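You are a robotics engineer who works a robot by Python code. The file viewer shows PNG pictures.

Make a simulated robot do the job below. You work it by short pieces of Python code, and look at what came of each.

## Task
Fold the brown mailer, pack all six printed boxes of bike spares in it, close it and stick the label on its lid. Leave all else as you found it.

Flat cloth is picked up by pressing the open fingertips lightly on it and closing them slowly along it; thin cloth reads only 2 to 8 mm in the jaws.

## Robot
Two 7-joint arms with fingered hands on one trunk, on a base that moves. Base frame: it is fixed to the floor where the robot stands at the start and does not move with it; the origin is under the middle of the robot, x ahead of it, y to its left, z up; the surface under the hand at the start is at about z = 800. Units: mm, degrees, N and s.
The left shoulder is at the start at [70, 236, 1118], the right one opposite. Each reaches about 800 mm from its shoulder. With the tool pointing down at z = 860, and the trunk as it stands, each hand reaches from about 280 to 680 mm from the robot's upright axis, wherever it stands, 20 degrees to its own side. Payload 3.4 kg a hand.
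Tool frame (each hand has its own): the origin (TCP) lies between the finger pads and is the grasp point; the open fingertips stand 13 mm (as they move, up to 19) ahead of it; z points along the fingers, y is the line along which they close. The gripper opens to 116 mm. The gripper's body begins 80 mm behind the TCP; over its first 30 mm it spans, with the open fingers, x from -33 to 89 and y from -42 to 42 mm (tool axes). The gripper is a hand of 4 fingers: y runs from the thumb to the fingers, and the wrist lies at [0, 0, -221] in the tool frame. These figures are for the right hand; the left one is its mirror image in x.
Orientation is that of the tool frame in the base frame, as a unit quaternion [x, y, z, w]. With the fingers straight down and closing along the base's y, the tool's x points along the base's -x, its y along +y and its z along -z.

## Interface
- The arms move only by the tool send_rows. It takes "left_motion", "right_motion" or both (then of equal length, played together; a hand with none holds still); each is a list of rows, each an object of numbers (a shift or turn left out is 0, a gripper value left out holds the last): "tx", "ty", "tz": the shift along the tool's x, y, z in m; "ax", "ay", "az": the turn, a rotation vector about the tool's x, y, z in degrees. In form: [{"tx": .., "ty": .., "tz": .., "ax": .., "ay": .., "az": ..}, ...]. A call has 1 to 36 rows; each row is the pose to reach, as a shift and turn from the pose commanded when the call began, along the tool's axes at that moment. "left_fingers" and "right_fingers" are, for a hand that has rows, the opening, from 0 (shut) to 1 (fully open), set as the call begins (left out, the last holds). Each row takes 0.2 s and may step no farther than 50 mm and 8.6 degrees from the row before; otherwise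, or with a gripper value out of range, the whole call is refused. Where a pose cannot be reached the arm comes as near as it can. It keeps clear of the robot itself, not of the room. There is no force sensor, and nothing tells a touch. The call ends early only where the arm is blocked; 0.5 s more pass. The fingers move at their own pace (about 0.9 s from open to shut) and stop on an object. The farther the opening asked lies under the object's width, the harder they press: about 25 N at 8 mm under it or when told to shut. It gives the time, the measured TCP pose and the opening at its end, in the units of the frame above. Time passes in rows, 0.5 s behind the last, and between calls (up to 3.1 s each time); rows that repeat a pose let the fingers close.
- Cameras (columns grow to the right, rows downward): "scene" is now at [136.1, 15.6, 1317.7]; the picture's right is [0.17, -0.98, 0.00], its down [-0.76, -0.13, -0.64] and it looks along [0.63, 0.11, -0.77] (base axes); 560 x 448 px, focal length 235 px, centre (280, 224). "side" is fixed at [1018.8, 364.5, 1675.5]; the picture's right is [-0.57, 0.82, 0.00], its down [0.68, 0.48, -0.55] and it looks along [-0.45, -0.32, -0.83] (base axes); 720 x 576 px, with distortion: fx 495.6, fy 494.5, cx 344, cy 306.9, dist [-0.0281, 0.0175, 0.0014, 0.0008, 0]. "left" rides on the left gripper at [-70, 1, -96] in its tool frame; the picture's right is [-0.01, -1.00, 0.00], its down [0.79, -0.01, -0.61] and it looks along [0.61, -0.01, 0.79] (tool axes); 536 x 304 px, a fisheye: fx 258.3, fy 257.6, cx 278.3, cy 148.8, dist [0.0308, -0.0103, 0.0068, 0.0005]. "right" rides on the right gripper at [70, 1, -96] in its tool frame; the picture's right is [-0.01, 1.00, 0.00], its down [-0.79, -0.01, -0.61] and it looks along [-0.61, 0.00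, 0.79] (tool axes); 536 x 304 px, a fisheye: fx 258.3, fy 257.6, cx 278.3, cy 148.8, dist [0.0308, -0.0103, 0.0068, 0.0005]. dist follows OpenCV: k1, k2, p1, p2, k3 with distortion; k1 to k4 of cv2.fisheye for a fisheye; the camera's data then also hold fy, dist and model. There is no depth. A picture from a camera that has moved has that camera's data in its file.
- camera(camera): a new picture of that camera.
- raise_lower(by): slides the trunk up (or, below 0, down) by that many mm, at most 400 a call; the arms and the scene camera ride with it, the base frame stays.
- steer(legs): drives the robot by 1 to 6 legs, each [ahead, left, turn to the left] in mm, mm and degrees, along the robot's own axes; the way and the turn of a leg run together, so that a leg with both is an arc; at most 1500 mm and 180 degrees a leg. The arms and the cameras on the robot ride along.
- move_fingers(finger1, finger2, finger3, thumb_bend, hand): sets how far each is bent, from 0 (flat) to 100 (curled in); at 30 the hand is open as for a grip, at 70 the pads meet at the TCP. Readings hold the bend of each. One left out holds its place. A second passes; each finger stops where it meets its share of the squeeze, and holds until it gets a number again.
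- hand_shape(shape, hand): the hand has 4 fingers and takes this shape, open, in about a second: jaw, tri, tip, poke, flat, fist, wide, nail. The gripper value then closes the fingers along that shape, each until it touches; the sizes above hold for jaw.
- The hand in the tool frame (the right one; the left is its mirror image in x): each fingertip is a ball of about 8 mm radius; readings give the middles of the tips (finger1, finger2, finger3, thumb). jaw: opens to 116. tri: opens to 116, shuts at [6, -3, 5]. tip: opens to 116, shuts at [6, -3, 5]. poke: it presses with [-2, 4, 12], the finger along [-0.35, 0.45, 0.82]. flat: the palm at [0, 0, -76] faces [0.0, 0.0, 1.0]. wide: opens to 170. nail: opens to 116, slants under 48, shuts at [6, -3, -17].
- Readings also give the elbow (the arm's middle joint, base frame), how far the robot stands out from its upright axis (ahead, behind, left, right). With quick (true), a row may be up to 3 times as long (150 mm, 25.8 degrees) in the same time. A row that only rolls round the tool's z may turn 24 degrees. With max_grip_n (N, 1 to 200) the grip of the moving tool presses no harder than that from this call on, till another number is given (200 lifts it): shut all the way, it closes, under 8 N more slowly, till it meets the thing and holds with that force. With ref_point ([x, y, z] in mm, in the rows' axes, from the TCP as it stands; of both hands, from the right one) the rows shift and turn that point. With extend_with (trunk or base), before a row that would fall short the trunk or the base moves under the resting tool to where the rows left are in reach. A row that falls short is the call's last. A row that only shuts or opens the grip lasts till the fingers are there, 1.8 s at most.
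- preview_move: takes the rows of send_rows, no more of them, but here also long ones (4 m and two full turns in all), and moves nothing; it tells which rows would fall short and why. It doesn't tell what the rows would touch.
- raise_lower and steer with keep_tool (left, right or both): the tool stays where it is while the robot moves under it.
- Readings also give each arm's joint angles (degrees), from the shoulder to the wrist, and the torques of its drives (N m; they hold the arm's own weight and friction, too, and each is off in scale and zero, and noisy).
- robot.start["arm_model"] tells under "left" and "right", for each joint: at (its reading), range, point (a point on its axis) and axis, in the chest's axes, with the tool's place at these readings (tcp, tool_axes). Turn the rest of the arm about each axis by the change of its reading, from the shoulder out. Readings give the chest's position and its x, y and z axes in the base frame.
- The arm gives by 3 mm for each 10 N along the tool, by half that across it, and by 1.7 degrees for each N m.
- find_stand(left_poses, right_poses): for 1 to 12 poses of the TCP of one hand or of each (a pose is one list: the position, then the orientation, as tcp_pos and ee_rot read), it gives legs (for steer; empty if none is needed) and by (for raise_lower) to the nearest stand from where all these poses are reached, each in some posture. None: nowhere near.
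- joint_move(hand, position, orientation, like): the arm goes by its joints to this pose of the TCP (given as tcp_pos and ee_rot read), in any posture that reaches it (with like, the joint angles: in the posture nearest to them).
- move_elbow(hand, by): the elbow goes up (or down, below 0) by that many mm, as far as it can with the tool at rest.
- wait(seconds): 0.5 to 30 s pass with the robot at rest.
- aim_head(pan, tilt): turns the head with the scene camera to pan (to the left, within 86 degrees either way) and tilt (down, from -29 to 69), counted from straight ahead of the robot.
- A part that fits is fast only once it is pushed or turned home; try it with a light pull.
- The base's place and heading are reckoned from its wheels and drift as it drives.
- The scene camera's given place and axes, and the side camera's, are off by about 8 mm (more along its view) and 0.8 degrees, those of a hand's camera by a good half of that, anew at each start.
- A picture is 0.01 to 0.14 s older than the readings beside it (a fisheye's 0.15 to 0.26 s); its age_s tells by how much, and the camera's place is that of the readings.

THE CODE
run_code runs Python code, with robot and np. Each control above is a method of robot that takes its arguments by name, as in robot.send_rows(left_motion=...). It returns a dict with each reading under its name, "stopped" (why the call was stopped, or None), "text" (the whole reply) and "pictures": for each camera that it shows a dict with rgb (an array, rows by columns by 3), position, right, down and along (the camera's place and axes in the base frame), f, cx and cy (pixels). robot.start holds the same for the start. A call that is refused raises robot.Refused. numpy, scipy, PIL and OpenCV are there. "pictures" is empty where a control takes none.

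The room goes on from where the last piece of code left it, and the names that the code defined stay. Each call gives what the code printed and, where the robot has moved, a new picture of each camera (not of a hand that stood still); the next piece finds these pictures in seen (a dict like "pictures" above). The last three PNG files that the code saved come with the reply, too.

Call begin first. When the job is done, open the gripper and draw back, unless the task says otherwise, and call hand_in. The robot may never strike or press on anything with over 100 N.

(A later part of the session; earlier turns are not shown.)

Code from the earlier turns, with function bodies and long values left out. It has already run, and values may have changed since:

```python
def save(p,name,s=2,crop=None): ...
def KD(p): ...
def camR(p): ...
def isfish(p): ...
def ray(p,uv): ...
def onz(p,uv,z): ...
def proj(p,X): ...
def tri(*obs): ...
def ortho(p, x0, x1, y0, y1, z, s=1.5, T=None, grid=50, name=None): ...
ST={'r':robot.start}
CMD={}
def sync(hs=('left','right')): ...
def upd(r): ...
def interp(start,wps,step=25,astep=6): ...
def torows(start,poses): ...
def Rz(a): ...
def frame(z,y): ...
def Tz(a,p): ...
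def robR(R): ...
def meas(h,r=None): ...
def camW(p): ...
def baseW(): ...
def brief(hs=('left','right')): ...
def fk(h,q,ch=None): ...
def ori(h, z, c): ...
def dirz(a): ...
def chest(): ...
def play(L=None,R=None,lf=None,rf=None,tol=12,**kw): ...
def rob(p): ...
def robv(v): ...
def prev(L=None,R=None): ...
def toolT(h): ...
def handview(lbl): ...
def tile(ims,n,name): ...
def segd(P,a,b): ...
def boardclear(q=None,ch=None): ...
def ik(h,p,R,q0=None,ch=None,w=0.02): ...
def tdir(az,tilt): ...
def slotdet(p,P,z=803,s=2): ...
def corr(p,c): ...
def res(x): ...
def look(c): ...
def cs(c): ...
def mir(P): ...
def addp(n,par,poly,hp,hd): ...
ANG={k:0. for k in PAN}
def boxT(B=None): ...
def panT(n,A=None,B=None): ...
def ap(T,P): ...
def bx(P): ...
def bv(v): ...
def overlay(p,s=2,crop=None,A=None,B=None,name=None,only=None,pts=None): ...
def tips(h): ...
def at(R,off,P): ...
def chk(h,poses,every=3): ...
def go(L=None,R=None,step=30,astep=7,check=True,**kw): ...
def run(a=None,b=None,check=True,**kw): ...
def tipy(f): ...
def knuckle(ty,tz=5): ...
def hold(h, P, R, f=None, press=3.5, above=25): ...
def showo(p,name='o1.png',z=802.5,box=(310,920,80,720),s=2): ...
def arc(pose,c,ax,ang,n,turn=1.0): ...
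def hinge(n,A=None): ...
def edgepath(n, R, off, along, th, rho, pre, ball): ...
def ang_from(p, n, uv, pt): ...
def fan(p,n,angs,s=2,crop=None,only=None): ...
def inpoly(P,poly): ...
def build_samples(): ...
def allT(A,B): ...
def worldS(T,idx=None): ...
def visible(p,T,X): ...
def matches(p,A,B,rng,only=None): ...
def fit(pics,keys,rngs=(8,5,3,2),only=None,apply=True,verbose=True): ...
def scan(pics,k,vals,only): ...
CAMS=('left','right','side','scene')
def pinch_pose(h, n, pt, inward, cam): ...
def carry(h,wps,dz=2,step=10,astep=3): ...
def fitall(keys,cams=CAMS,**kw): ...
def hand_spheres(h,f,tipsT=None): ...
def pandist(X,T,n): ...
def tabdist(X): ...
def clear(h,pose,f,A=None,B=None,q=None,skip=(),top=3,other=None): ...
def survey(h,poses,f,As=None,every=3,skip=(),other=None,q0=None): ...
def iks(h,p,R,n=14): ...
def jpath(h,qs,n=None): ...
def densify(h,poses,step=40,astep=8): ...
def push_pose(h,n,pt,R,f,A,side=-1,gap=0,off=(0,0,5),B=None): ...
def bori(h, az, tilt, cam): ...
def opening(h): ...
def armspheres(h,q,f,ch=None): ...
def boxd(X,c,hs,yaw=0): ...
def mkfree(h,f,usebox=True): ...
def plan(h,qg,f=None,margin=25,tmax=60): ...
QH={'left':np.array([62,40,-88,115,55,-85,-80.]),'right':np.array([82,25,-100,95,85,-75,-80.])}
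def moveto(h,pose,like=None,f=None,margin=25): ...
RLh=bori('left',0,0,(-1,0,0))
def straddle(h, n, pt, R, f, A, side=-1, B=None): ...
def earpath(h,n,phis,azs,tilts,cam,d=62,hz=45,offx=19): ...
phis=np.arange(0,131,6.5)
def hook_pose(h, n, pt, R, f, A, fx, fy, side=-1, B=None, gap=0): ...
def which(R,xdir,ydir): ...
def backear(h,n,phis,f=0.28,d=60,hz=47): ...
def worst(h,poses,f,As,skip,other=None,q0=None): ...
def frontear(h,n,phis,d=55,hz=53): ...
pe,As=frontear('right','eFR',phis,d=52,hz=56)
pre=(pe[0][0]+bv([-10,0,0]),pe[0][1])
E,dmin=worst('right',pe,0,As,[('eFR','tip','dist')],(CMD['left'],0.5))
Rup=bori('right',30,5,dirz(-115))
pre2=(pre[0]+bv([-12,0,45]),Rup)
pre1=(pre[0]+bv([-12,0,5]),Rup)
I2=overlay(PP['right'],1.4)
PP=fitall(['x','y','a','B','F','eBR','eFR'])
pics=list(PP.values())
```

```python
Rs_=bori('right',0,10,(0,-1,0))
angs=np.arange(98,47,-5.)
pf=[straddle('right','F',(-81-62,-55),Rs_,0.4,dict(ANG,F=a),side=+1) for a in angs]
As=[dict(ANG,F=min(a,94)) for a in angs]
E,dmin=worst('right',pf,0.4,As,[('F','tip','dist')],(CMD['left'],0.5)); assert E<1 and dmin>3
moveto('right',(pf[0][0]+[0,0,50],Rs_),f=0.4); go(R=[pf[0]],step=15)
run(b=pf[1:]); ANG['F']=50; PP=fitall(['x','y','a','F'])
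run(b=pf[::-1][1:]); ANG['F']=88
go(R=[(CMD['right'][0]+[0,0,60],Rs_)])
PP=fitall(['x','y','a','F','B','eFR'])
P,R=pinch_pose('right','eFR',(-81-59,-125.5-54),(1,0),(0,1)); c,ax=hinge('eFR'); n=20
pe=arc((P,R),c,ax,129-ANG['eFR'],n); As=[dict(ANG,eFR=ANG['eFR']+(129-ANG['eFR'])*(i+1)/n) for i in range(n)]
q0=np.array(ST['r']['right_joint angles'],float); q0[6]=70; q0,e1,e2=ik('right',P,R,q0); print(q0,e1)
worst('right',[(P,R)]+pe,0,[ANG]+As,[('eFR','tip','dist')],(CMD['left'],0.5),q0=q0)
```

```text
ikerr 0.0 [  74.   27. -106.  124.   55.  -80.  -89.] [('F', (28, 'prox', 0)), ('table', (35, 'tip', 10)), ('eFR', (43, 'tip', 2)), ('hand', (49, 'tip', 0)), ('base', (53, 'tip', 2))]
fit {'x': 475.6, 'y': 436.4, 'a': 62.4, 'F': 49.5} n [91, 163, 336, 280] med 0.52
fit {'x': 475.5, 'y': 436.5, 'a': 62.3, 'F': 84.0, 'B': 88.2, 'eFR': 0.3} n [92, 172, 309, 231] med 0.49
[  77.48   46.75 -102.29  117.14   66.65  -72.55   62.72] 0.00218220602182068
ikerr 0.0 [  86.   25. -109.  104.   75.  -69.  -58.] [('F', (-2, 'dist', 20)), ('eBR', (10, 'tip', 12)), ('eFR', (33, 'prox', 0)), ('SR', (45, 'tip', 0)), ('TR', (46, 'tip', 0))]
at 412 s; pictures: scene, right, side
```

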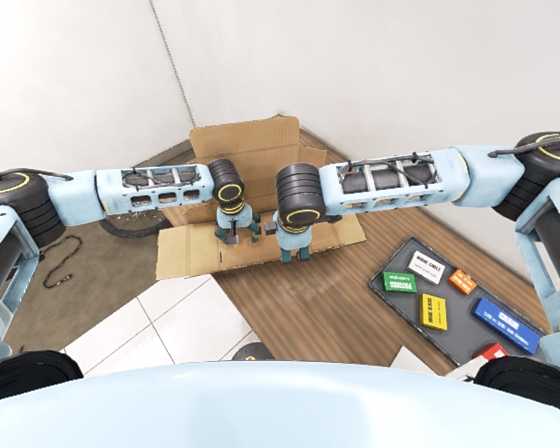

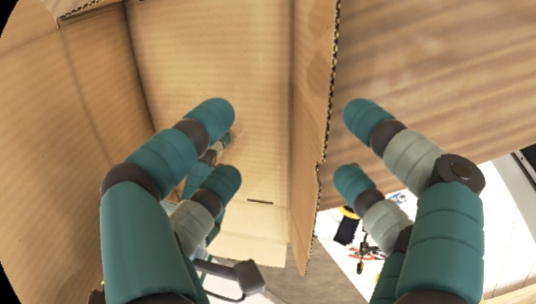

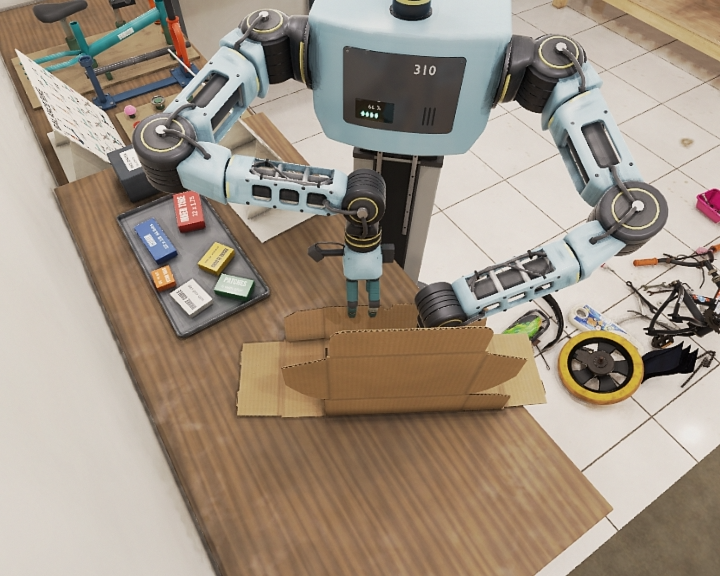

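```python
angs=np.arange(78,129,5.)
pf=[straddle('right','F',(-81-62,-55),Rs_,0.4,dict(ANG,F=a)) for a in angs]
go(R=[(pf[0][0]+[0,0,45],Rs_),pf[0]],step=15); run(b=pf[1:]); run(b=pf[::-1][1:]); ANG['F']=87
go(R=[(CMD['right'][0]+[0,0,60],Rs_)])
PP=fitall(['x','y','a','F','B','eFR'])
def pinch_ear(h,n,q7,to=129,other=None):
    sg=1 if n[-1]=='L' else -1; key='L' if h=='left' else 'R'; fk_='lf' if h=='left' else 'rf'; rk='a' if h=='left' else 'b'
    P,R=pinch_pose(h,n,(-81-59,sg*(125.5+54)),(1,0),(0,-sg)); c,ax=hinge(n); N=18; a0=ANG[n]
    pe=arc((P,R),c,ax,to-a0,N)
    q0=np.array(ST['r'][h+'_joint angles'],float); q0[6]=q7
    moveto(h,(P+[0,0,45],R),like=q0,f=0.25); go(**{key:[(P,R)]},step=15)
    play(**{key:[CMD[h]]*2,fk_:0},max_grip_n=12)
    run(**{rk:pe[:6]}); ANG[n]=a0+(to-a0)/3; fitall(['x','y','a','F',n])
    run(**{rk:pe[6:]}); ANG[n]=to; PP=fitall(['x','y','a','F',n]); I=overlay(PP[h],1.4)
    run(**{rk:pe[::-1][1:7]}); ANG[n]=88
    play(**{key:[CMD[h]]*2,fk_:0.25}); go(**{key:[(CMD[h][0]+[0,0,60],CMD[h][1])]})
    play(**{key:[CMD[h]]*2,fk_:0.8})
    PP=fitall(['x','y','a','F','B',n]); tile([I,overlay(PP[h],1.4)],2,'a.png')
if ANG['F']<91.5: pinch_ear('right','eFR',65)
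```

```text
fit {'x': 474.2, 'y': 436.7, 'a': 62.3, 'F': 90.4, 'B': 88.2, 'eFR': 2.3} n [91, 155, 310, 235] med 0.48
fit {'x': 475.4, 'y': 436.4, 'a': 62.4, 'F': 90.2, 'eFR': 40.2} n [89, 75, 292, 302] med 0.50
fit {'x': 475.7, 'y': 436.5, 'a': 62.4, 'F': 87.5, 'eFR': 121.7} n [87, 172, 276, 247] med 0.47
fit {'x': 476.2, 'y': 436.4, 'a': 62.3, 'F': 87.1, 'B': 88.3, 'eFR': 87.4} n [89, 218, 314, 275] med 0.49
at 444 s; pictures: scene, right, side, a.png
```

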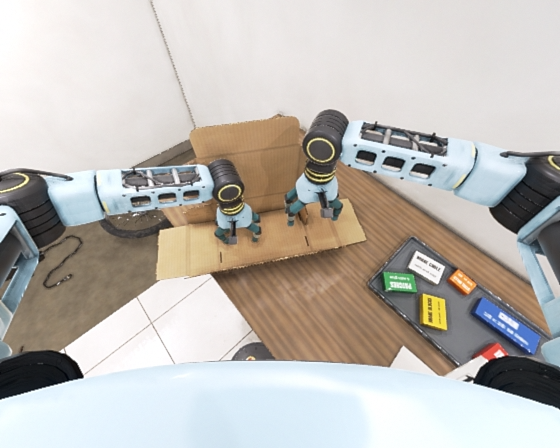

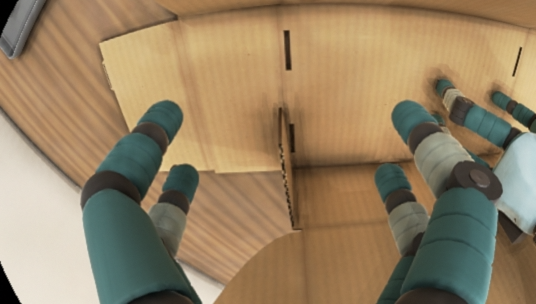

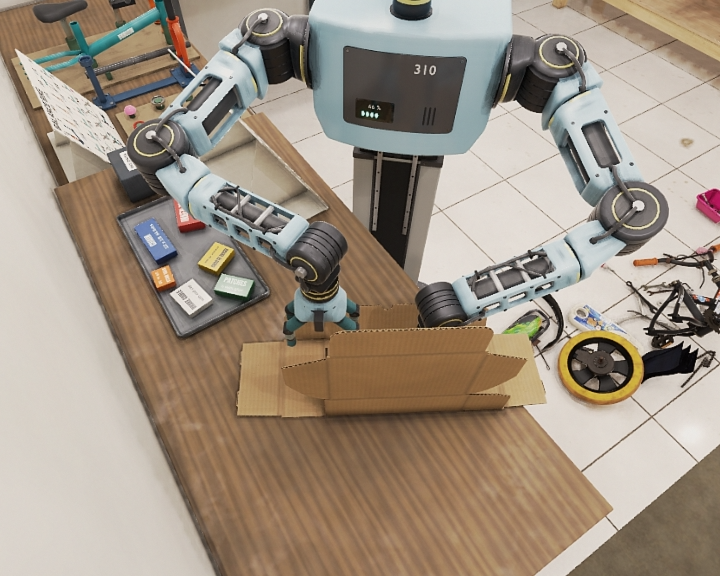

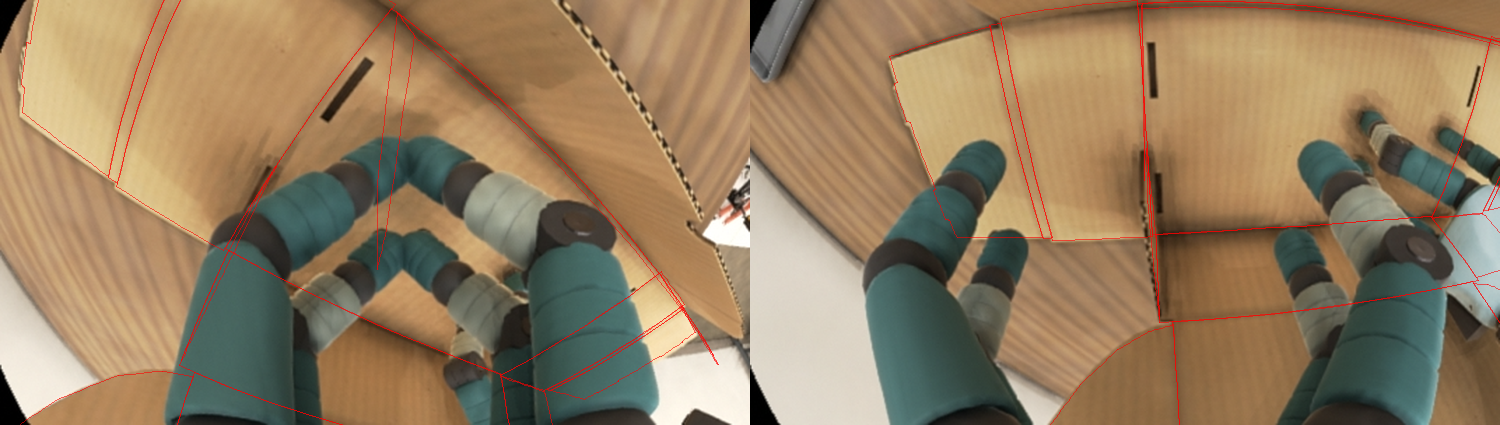

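```python
ANG['eFR']=3
go(R=[(bx([-60,-230,170]),bori('right',60,15,(-0.5,-1,0)))],rf=1)
PP={c:look(c) for c in CAMS}; pics=list(PP.values())
print(scan(pics,'F',np.arange(60,130,2.),['F','eFL']),scan(pics,'eFR',np.arange(-15,130,3.),['eFR']))
fit(pics,['x','y','a','F','eFR','eFL','B','eBR'],rngs=(6,4,3,2))
tile([overlay(PP['right'],1.5,only=[]),overlay(PP['right'],1.5),overlay(PP['scene'],3,(140,160,400,300),only=[]),overlay(PP['scene'],3,(140,160,400,300))],2,'a.png')
```

```text
68.0 0.0
fit {'x': 475.5, 'y': 436.4, 'a': 62.4, 'F': 67.3, 'eFR': 1.8, 'eFL': -0.2, 'B': 88.2, 'eBR': 87.1} n [90, 279, 345, 374] med 0.48
at 447 s; pictures: scene, right, side, a.png
```

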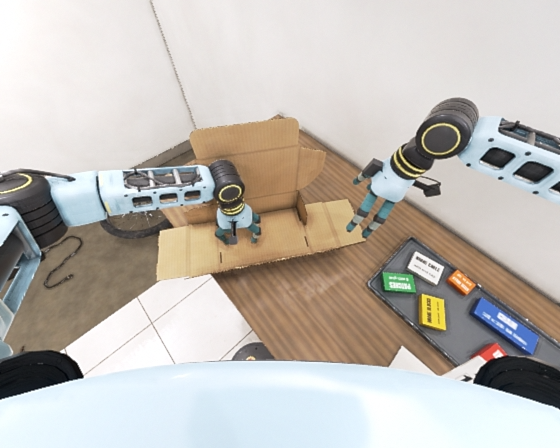

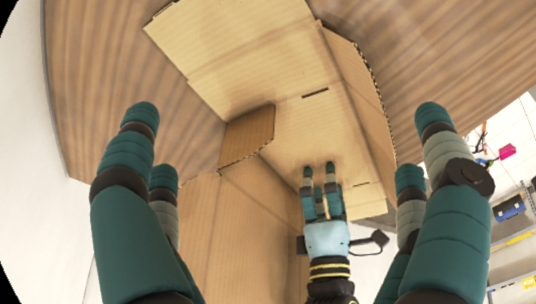

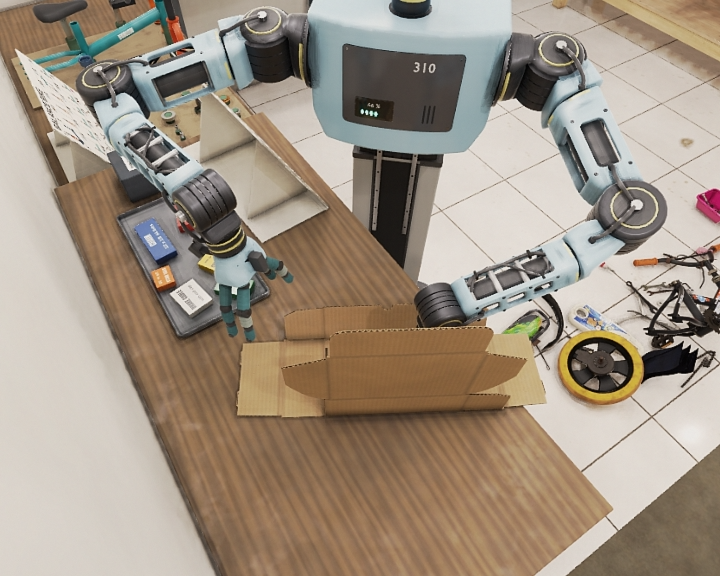

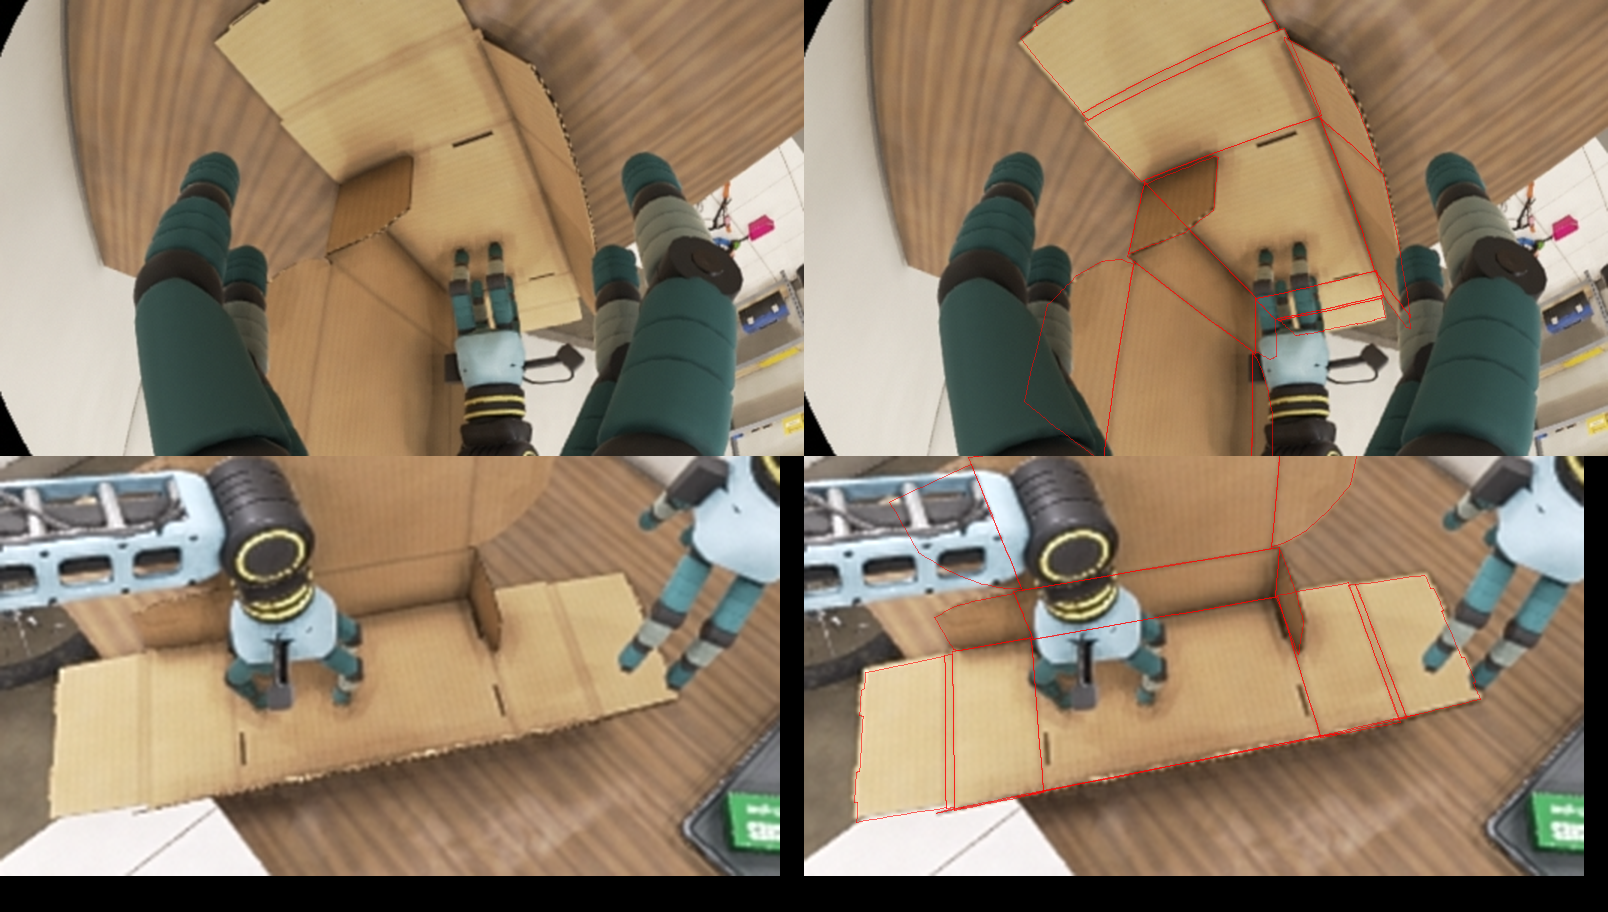

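```python
angs=np.arange(62,129,5.5)
pf=[straddle('right','F',(-81-62,-55),Rs_,0.4,dict(ANG,F=a)) for a in angs]
moveto('right',(pf[0][0]+[0,0,55],Rs_),f=0.4); go(R=[pf[0]],step=15)
run(b=pf[1:]); run(b=pf[::-1][1:9]); ANG['F']=87
go(R=[(CMD['right'][0]+[0,0,70],Rs_)])
PP={c:look(c) for c in CAMS}; pics=list(PP.values())
print(scan(pics,'F',np.arange(60,110,2.),['F','eFL','eFR'])); fit(pics,['x','y','a','F','eFR'],rngs=(5,3,2))
I0=overlay(PP['right'],1.4)
P,R=pinch_pose('right','eFR',(-81-59,-125.5-50),(1,0),(0,1)); print(P,R.as_matrix())
q0=np.array(ST['r']['right_joint angles'],float); q0[6]=65
moveto('right',(P+[0,0,70],R),like=q0,f=0.35); brief(['right'])
PP={c:look(c) for c in CAMS}; pics=list(PP.values())
print(scan(pics,'F',np.arange(60,110,2.),['F','eFL','eFR'])); fit(pics,['x','y','a','F','eFR'],rngs=(5,3,2))
tile([I0,overlay(PP['right'],1.4)],2,'a.png')
```

```text
86.0
fit {'x': 475.4, 'y': 436.7, 'a': 62.5, 'F': 85.4, 'eFR': 1.4} n [89, 164, 339, 276] med 0.49
[591.9  280.56 860.4 ] [[-0.9   0.44  0.04]
 [ 0.44  0.89  0.07]
 [-0.    0.08 -1.  ]]
r p [592.2 282.1 929.7] err [ 0.3  1.6 -0.7] rerr 0.4 open 46.2 q [ 62.  46. -72. 121.  68. -94.  56.] elb [ 711.  -11. 1127.]
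t 468.6 base [229.5  61.4  50.2] chestz 1216.4
86.0
fit {'x': 476.2, 'y': 436.4, 'a': 62.5, 'F': 86.3, 'eFR': 1.7} n [95, 120, 342, 326] med 0.49
at 469 s; pictures: scene, right, side, a.png
```

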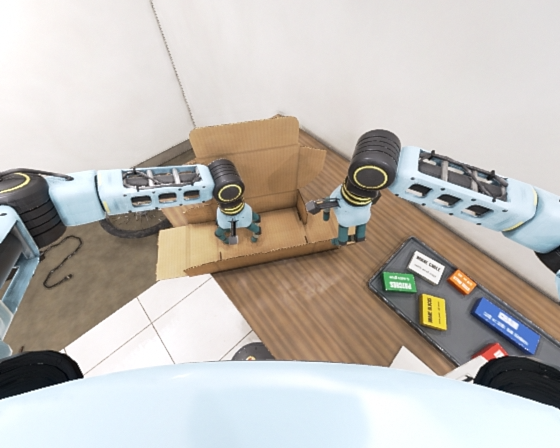

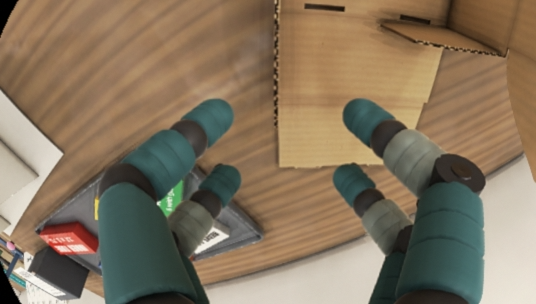

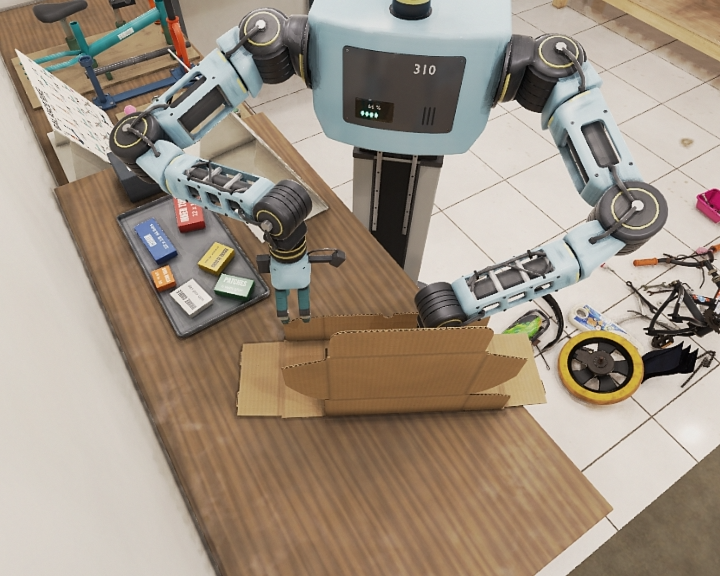

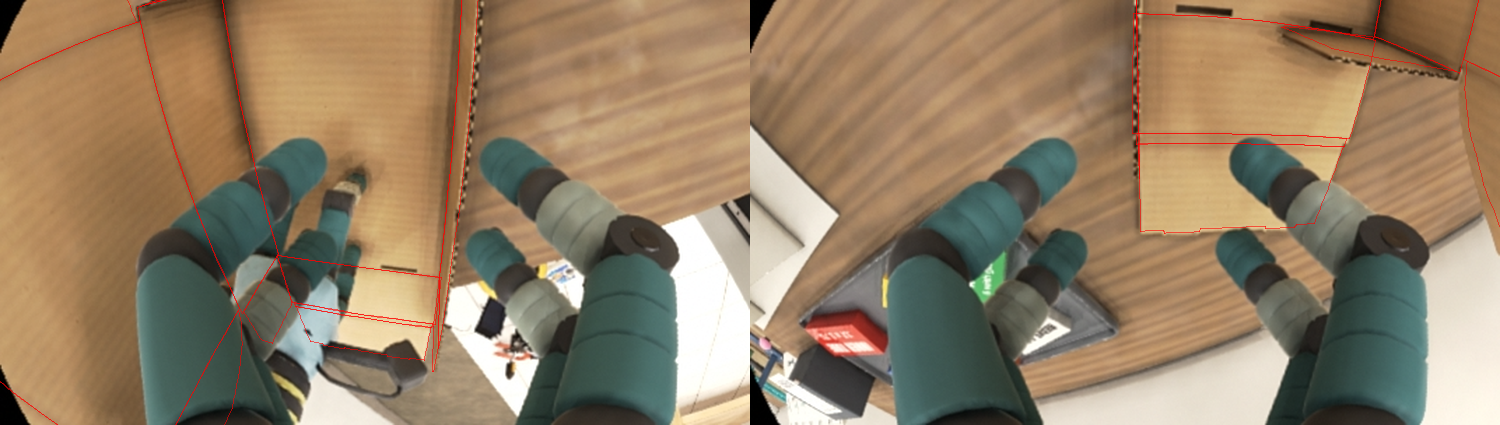

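```python
P,R=pinch_pose('right','eFR',(-81-55,-125.5-48),(1,0),(0,1))
go(R=[(P,R)],step=12); I0=overlay(look('right'),1.2,only=['F','eFR'])
play(R=[CMD['right']]*2,rf=0,max_grip_n=20); I1=overlay(look('right'),1.2,only=['F','eFR']); print(ST['r']['right_fingertips'])
c,ax=hinge('eFR'); run(b=arc((P,R),c,ax,15,4)); ANG['eFR']=17; I2=overlay(look('right'),1.2,only=['F','eFR']); print(ST['r']['right_fingertips'])
run(b=arc(CMD['right'],c,ax,15,4)); ANG['eFR']=32; I3=overlay(look('right'),1.2,only=['F','eFR']); print(ST['r']['right_fingertips']); brief(['right'])
tile([I0,I1,I2,I3],2,'a.png')
```

```text
[[19.2, 4.2, 3.6], [-19.0, 4.1, 4.1], [-18.7, -8.8, 2.9], [18.8, -8.0, 3.6]]
[[19.2, 4.2, 3.6], [-19.0, 4.1, 4.1], [-18.7, -8.8, 2.9], [18.8, -8.0, 3.6]]
[[19.2, 4.2, 3.6], [-19.0, 4.1, 4.1], [-18.7, -8.8, 2.9], [18.9, -7.4, 2.5]]
r p [595.3 308.  859.3] err [-1.   1.   1.3] rerr 0.2 open 2.9 q [ 60.  41. -81. 109.  62. -85.  23.] elb [ 701.   15. 1110.]
t 477.9 base [229.5  61.4  50.2] chestz 1216.3
at 478 s; pictures: scene, right, side, a.png
```

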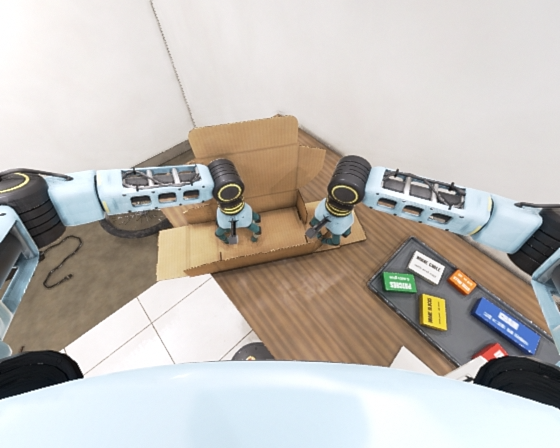

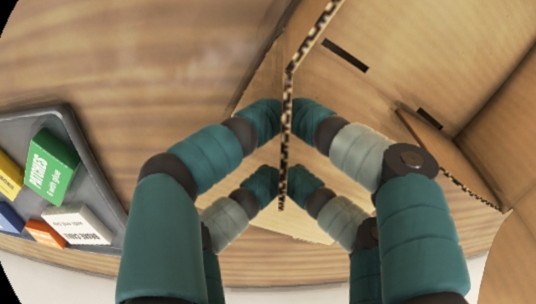

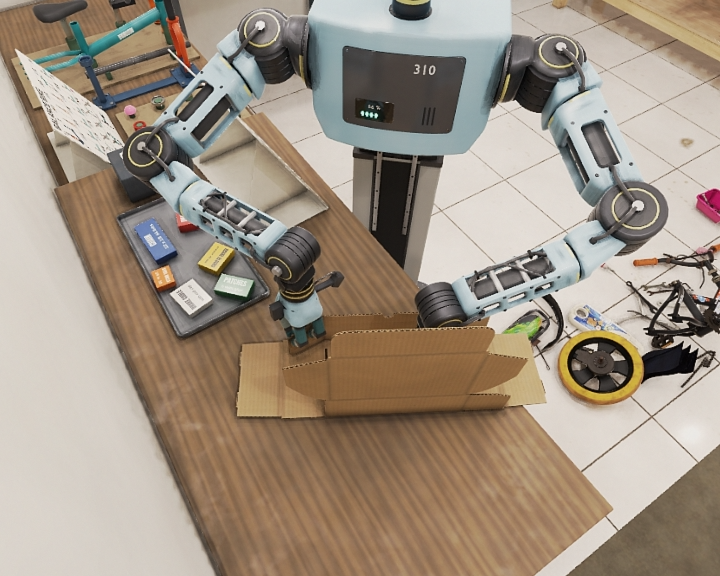

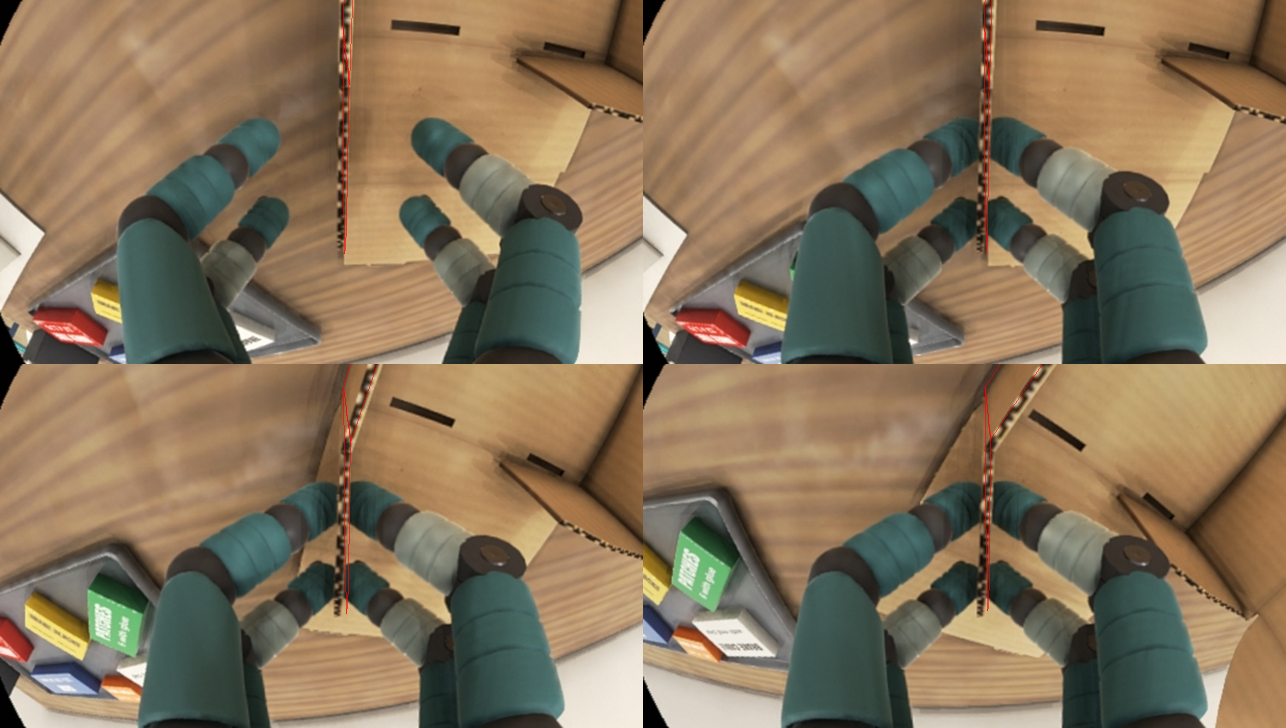

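```python
run(b=arc(CMD['right'],c,ax,58,9)); ANG['eFR']=90; I0=overlay(look('right'),1.2,only=['F','eFR','eBR'])
run(b=arc(CMD['right'],c,ax,36,6)); ANG['eFR']=126; I1=overlay(look('right'),1.2,only=['F','eFR','eBR']); brief(['right'])
run(b=arc(CMD['right'],c,ax,-38,6)); ANG['eFR']=88
play(R=[CMD['right']]*2,rf=0.3); go(R=[(CMD['right'][0]+[0,0,60],CMD['right'][1])])
go(R=[(bx([-50,-170,150]),bori('right',60,10,(-0.6,-1,0)))],rf=1)
PP={c_:look(c_) for c_ in CAMS}; pics=list(PP.values())
print(scan(pics,'F',np.arange(60,110,2.),['F','eFL']),scan(pics,'eFR',np.arange(50,120,2.),['eFR']),scan(pics,'eBR',np.arange(50,120,2.),['eBR'])); fit(pics,['x','y','a','F','eFR','B','eBR'],rngs=(5,3,2))
tile([I0,I1,overlay(PP['right'],1.2),overlay(PP['scene'],2.4,(140,140,400,290))],2,'a.png'); print(boardclear())
```

```text
r p [542.7 351.6 860.2] err [1.1 0.6 1.3] rerr 0.6 open 3.0 q [ 70.  28. -92. 102.  68. -81. -62.] elb [ 690.   78. 1130.]
t 482.8 base [229.6  61.3  50.2] chestz 1216.4
88.0 84.0 86.0
fit {'x': 475.7, 'y': 437.6, 'a': 63.0, 'F': 86.6, 'eFR': 85.1, 'B': 88.2, 'eBR': 85.0} n [94, 221, 350, 365] med 0.50
81.4849792035923
at 490 s; pictures: scene, right, side, a.png
```

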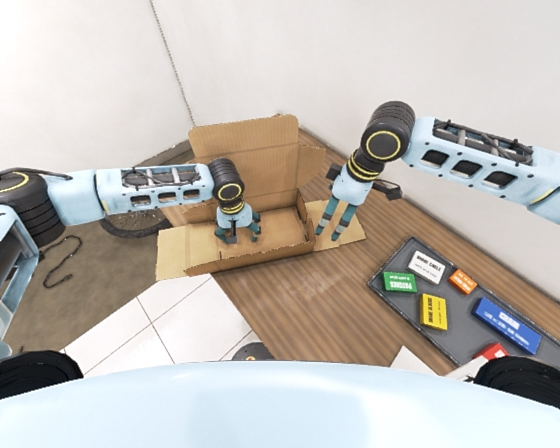

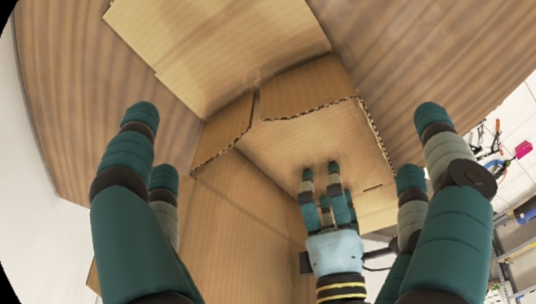

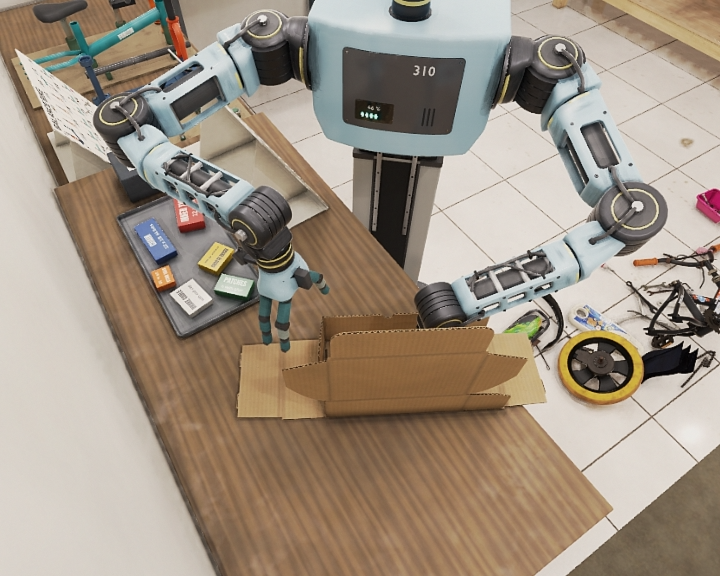

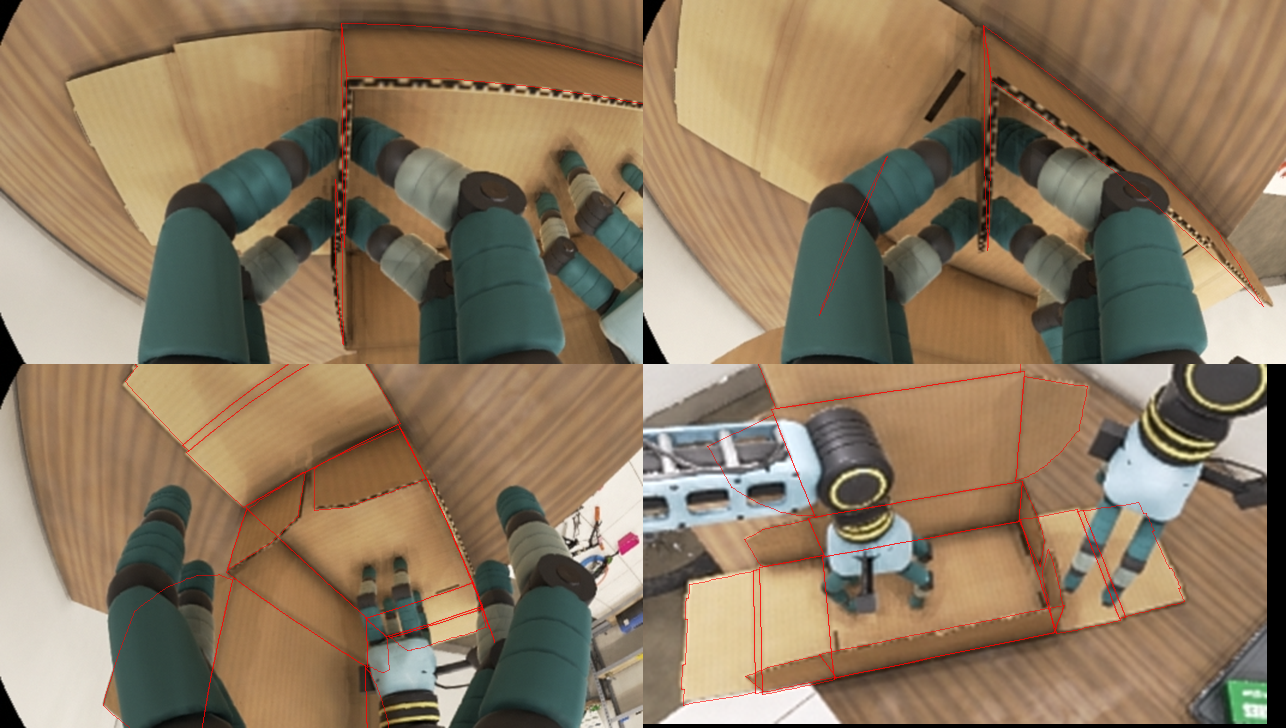

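```python
go(L=[(CMD['left'][0]+[0,0,20],RLh),(bx([0,150,140]),RLh)])
RRh=bori('right',0,0,(-1,0,0)); hpR=bx([15,-45,0])
moveto('right',(hpR+[0,0,120],RRh),like=QH['right'],f=0.3); hold('right',hpR,RRh,press=5); brief(['right'])
def refit(scans=(),keys=(),cams=CAMS):
    global PP
    PP={c_:look(c_) for c_ in cams}; pics=list(PP.values())
    if scans: print('scan',[(k,scan(pics,k,np.arange(lo,hi,2.),on)) for k,lo,hi,on in scans])
    fit(pics,['x','y','a']+[s_[0] for s_ in scans]+list(keys),rngs=(6,4,3,2))
refit(keys=['F','B','eBL','eFL'])
pe,As=backear('left','eBL',phis,hz=42)
pre=(pe[0][0]+bv([7,0,0]),pe[0][1]); pre2=(pre[0]+bv([0,45,0]),pre[1]); pre3=(pre2[0]+bv([-20,0,70]),pre[1])
q,e1,e2=ik('left',*pre3,QH['left'])
worst('left',interp(pre3,[pre2,pre],10),0.28,None,[],q0=q)
E,dmin=worst('left',pe,0.28,As,[('eBL','tip','dist')],(CMD['right'],0.3),q0=q); assert E<1 and dmin>2
moveto('left',pre3,like=q,f=0.28); go(L=[pre2,pre],step=15)
run(a=pe[:6]); ANG['eBL']=32; refit([('eBL',0,50,['eBL']),('B',80,110,['B','lid','tuck'])]); I0=overlay(PP['left'],1.4)
assert ANG['eBL']>22 and ANG['B']<95
run(a=pe[6:]); ANG['eBL']=128; I1=overlay(look('left'),1.4)
run(a=pe[::-1][1:10]); ANG['eBL']=88
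go(L=[(CMD['left'][0]+bv([0,15,75]),CMD['left'][1])])
refit([('eBL',50,120,['eBL'])],['B','F']); tile([I0,I1,overlay(PP['left'],1.4)],2,'a.png')
```

```text
r p [522.1 431.2 816.2] err [-0.5  0.6  5.7] rerr 0.4 open 34.8 q [ 67.   7. -92.  70.  70. -78. -38.] elb [ 624.  150. 1112.]
t 500.3 base [229.5  61.4  50.2] chestz 1217.9
fit {'x': 476.6, 'y': 438.5, 'a': 63.1, 'F': 86.0, 'B': 88.5, 'eBL': 1.5, 'eFL': -1.5} n [156, 96, 334, 359] med 0.48
ikerr 0.0 [ 58.  63. -92. 116.  27. -63. -94.] [('IL', (6, 'tip', 8)), ('TL', (6, 'tip', 10)), ('SL', (6, 'tip', 10)), ('eBL', (8, 'dist', 12)), ('table', (9, 'tip', 8))]
ikerr 0.0 [ 59.  50. -90. 119.  41. -79. -91.] [('IL', (6, 'tip', 0)), ('SL', (6, 'tip', 0)), ('TL', (9, 'tip', 0)), ('table', (9, 'tip', 0)), ('eFL', (11, 'dist', 16))]
scan [('eBL', 38.0), ('B', 92.0)]
fit {'x': 477.1, 'y': 438.1, 'a': 63.0, 'eBL': 32.6, 'B': 91.2} n [100, 95, 269, 377] med 0.48
scan [('eBL', 88.0)]
fit {'x': 476.8, 'y': 438.5, 'a': 62.9, 'eBL': 86.9, 'B': 87.9, 'F': 85.0} n [109, 104, 312, 391] med 0.49
at 518 s; pictures: scene, right, left, side, a.png
```

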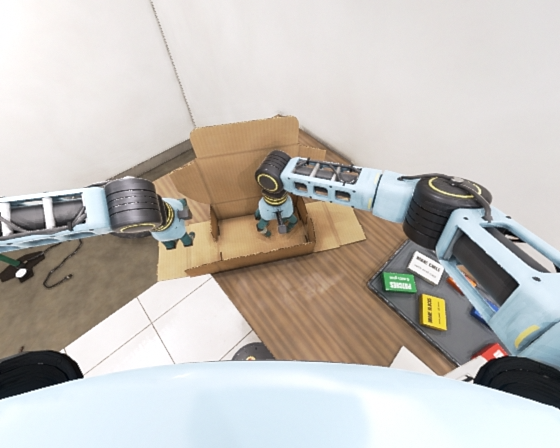

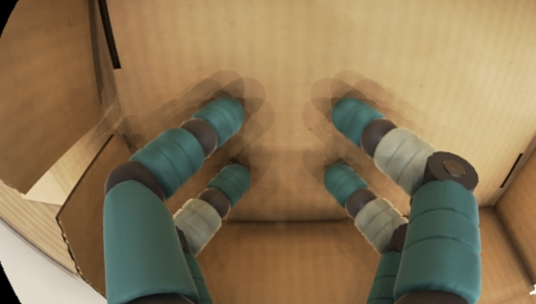

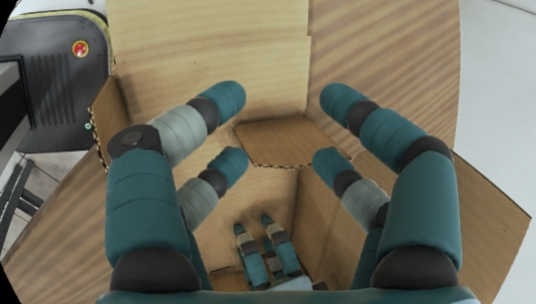

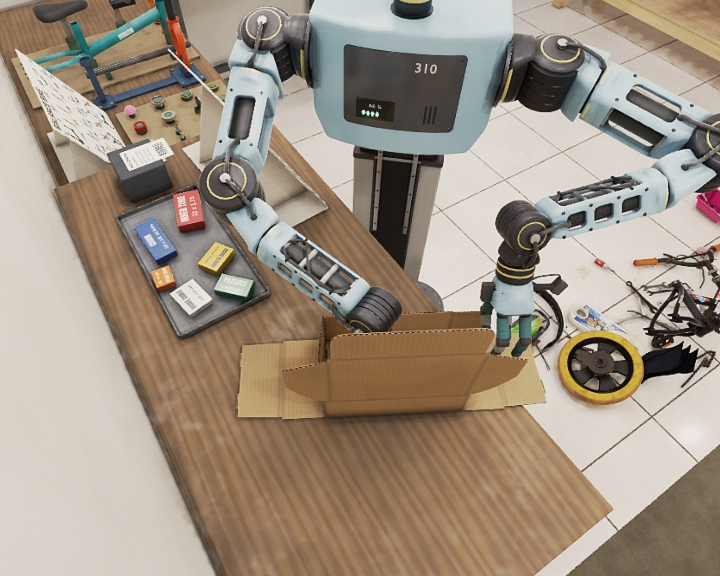

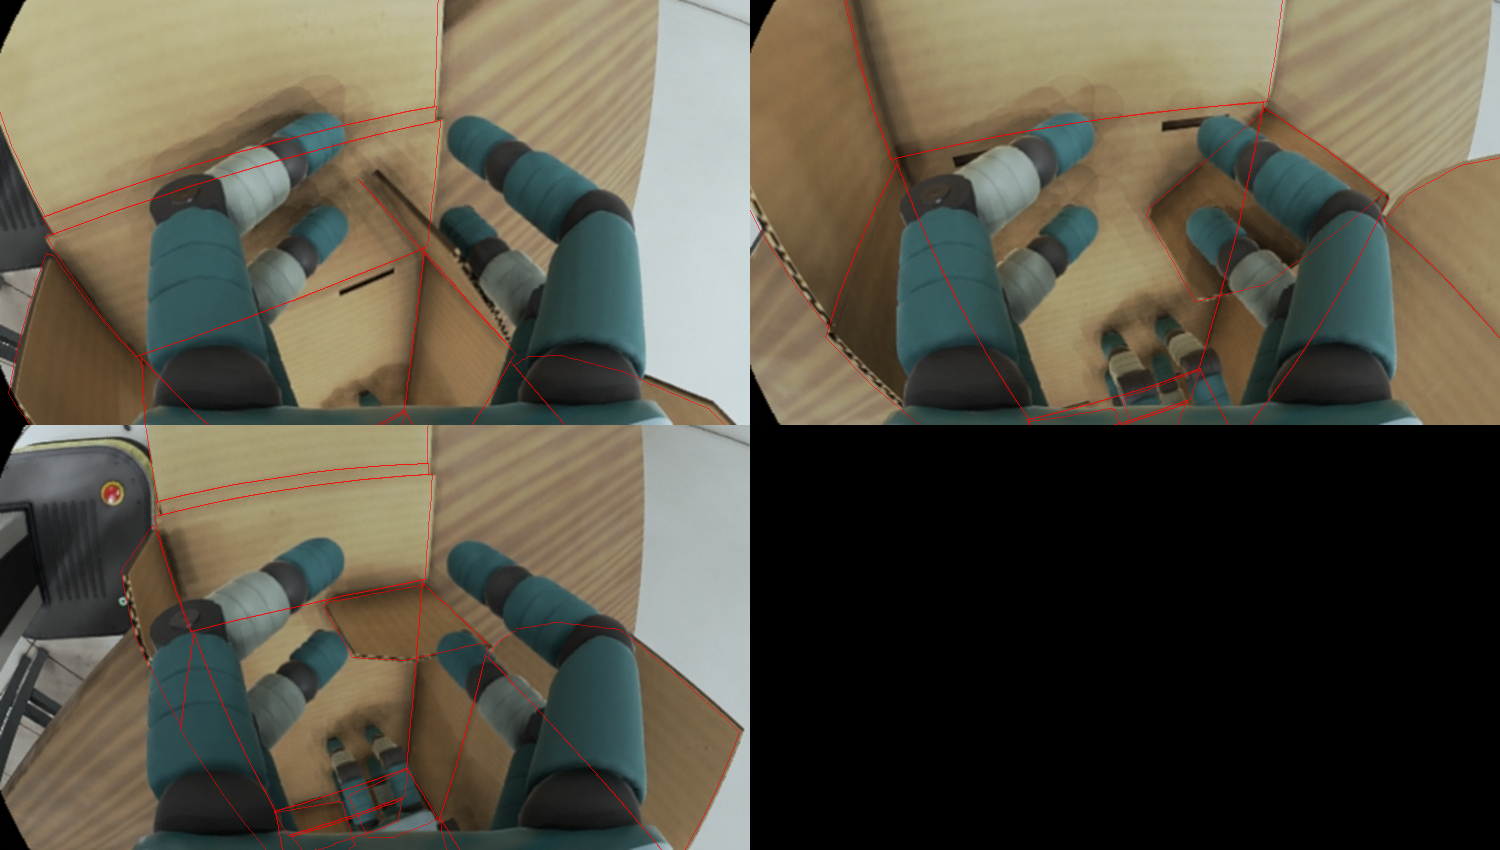

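```python
P,R=pinch_pose('left','eFL',(-81-55,125.5+48),(1,0),(0,-1))
q0=np.array(ST['r']['left_joint angles'],float); q0[6]=75
moveto('left',(P+[0,0,70],R),like=q0,f=0.4); brief(['left'])
refit([('F',60,110,['F','eFL'])],['eFL']); I0=overlay(PP['left'],1.2,only=['F','eFL','eBL'])
P,R=pinch_pose('left','eFL',(-81-55,125.5+48),(1,0),(0,-1)); assert abs(ANG['F']-86)<4
go(L=[(P,R)],step=12); play(L=[CMD['left']]*2,lf=0,max_grip_n=20); print(ST['r']['left_fingertips'])
c,ax=hinge('eFL'); a0=ANG['eFL']
run(a=arc((P,R),c,ax,40,8)); ANG['eFL']=a0+40; I1=overlay(look('left'),1.2,only=['F','eFL','eBL'])
run(a=arc(CMD['left'],c,ax,127-a0-40,14)); ANG['eFL']=127; I2=overlay(look('left'),1.2,only=['F','eFL','eBL']); brief(['left'])
run(a=arc(CMD['left'],c,ax,-39,6)); ANG['eFL']=88
play(L=[CMD['left']]*2,lf=0.3); go(L=[(CMD['left'][0]+[0,0,60],CMD['left'][1])])
go(L=[(bx([-50,190,150]),bori('left',-60,10,(-0.6,1,0)))],lf=1)
refit([('F',60,110,['F']),('eFL',50,120,['eFL']),('eBL',50,120,['eBL'])],['B'])
tile([I0,I1,I2,overlay(PP['left'],1.2)],2,'a.png')
```

```text
l p [281.8 440.  925.4] err [-0.8 -0.2 -0.8] rerr 0.4 open 46.2 q [ 65.  68. -82. 141.  67. -87.  87.] elb [ -16.  510. 1169.]
t 529.1 base [229.5  61.4  50.2] chestz 1218.9
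scan [('F', 88.0)]
fit {'x': 476.4, 'y': 438.1, 'a': 63.1, 'F': 85.2, 'eFL': -5.2} n [72, 104, 325, 368] med 0.48
[[-19.3, 5.9, 4.5], [19.0, 8.5, 4.4], [18.9, -3.3, 4.8], [-18.2, -6.0, 4.1]]
l p [369.  440.5 859.7] err [0.3 0.9 0.2] rerr 0.7 open 0.0 q [ 74.  46. -99. 120.  64. -78. -35.] elb [  85.  532. 1154.]
t 538.9 base [229.5  61.4  50.2] chestz 1217.8
scan [('F', 86.0), ('eFL', 86.0), ('eBL', 86.0)]
fit {'x': 475.8, 'y': 439.0, 'a': 62.9, 'F': 83.8, 'eFL': 85.0, 'eBL': 87.9, 'B': 87.9} n [180, 105, 321, 401] med 0.49
at 546 s; pictures: scene, left, side, a.png
```

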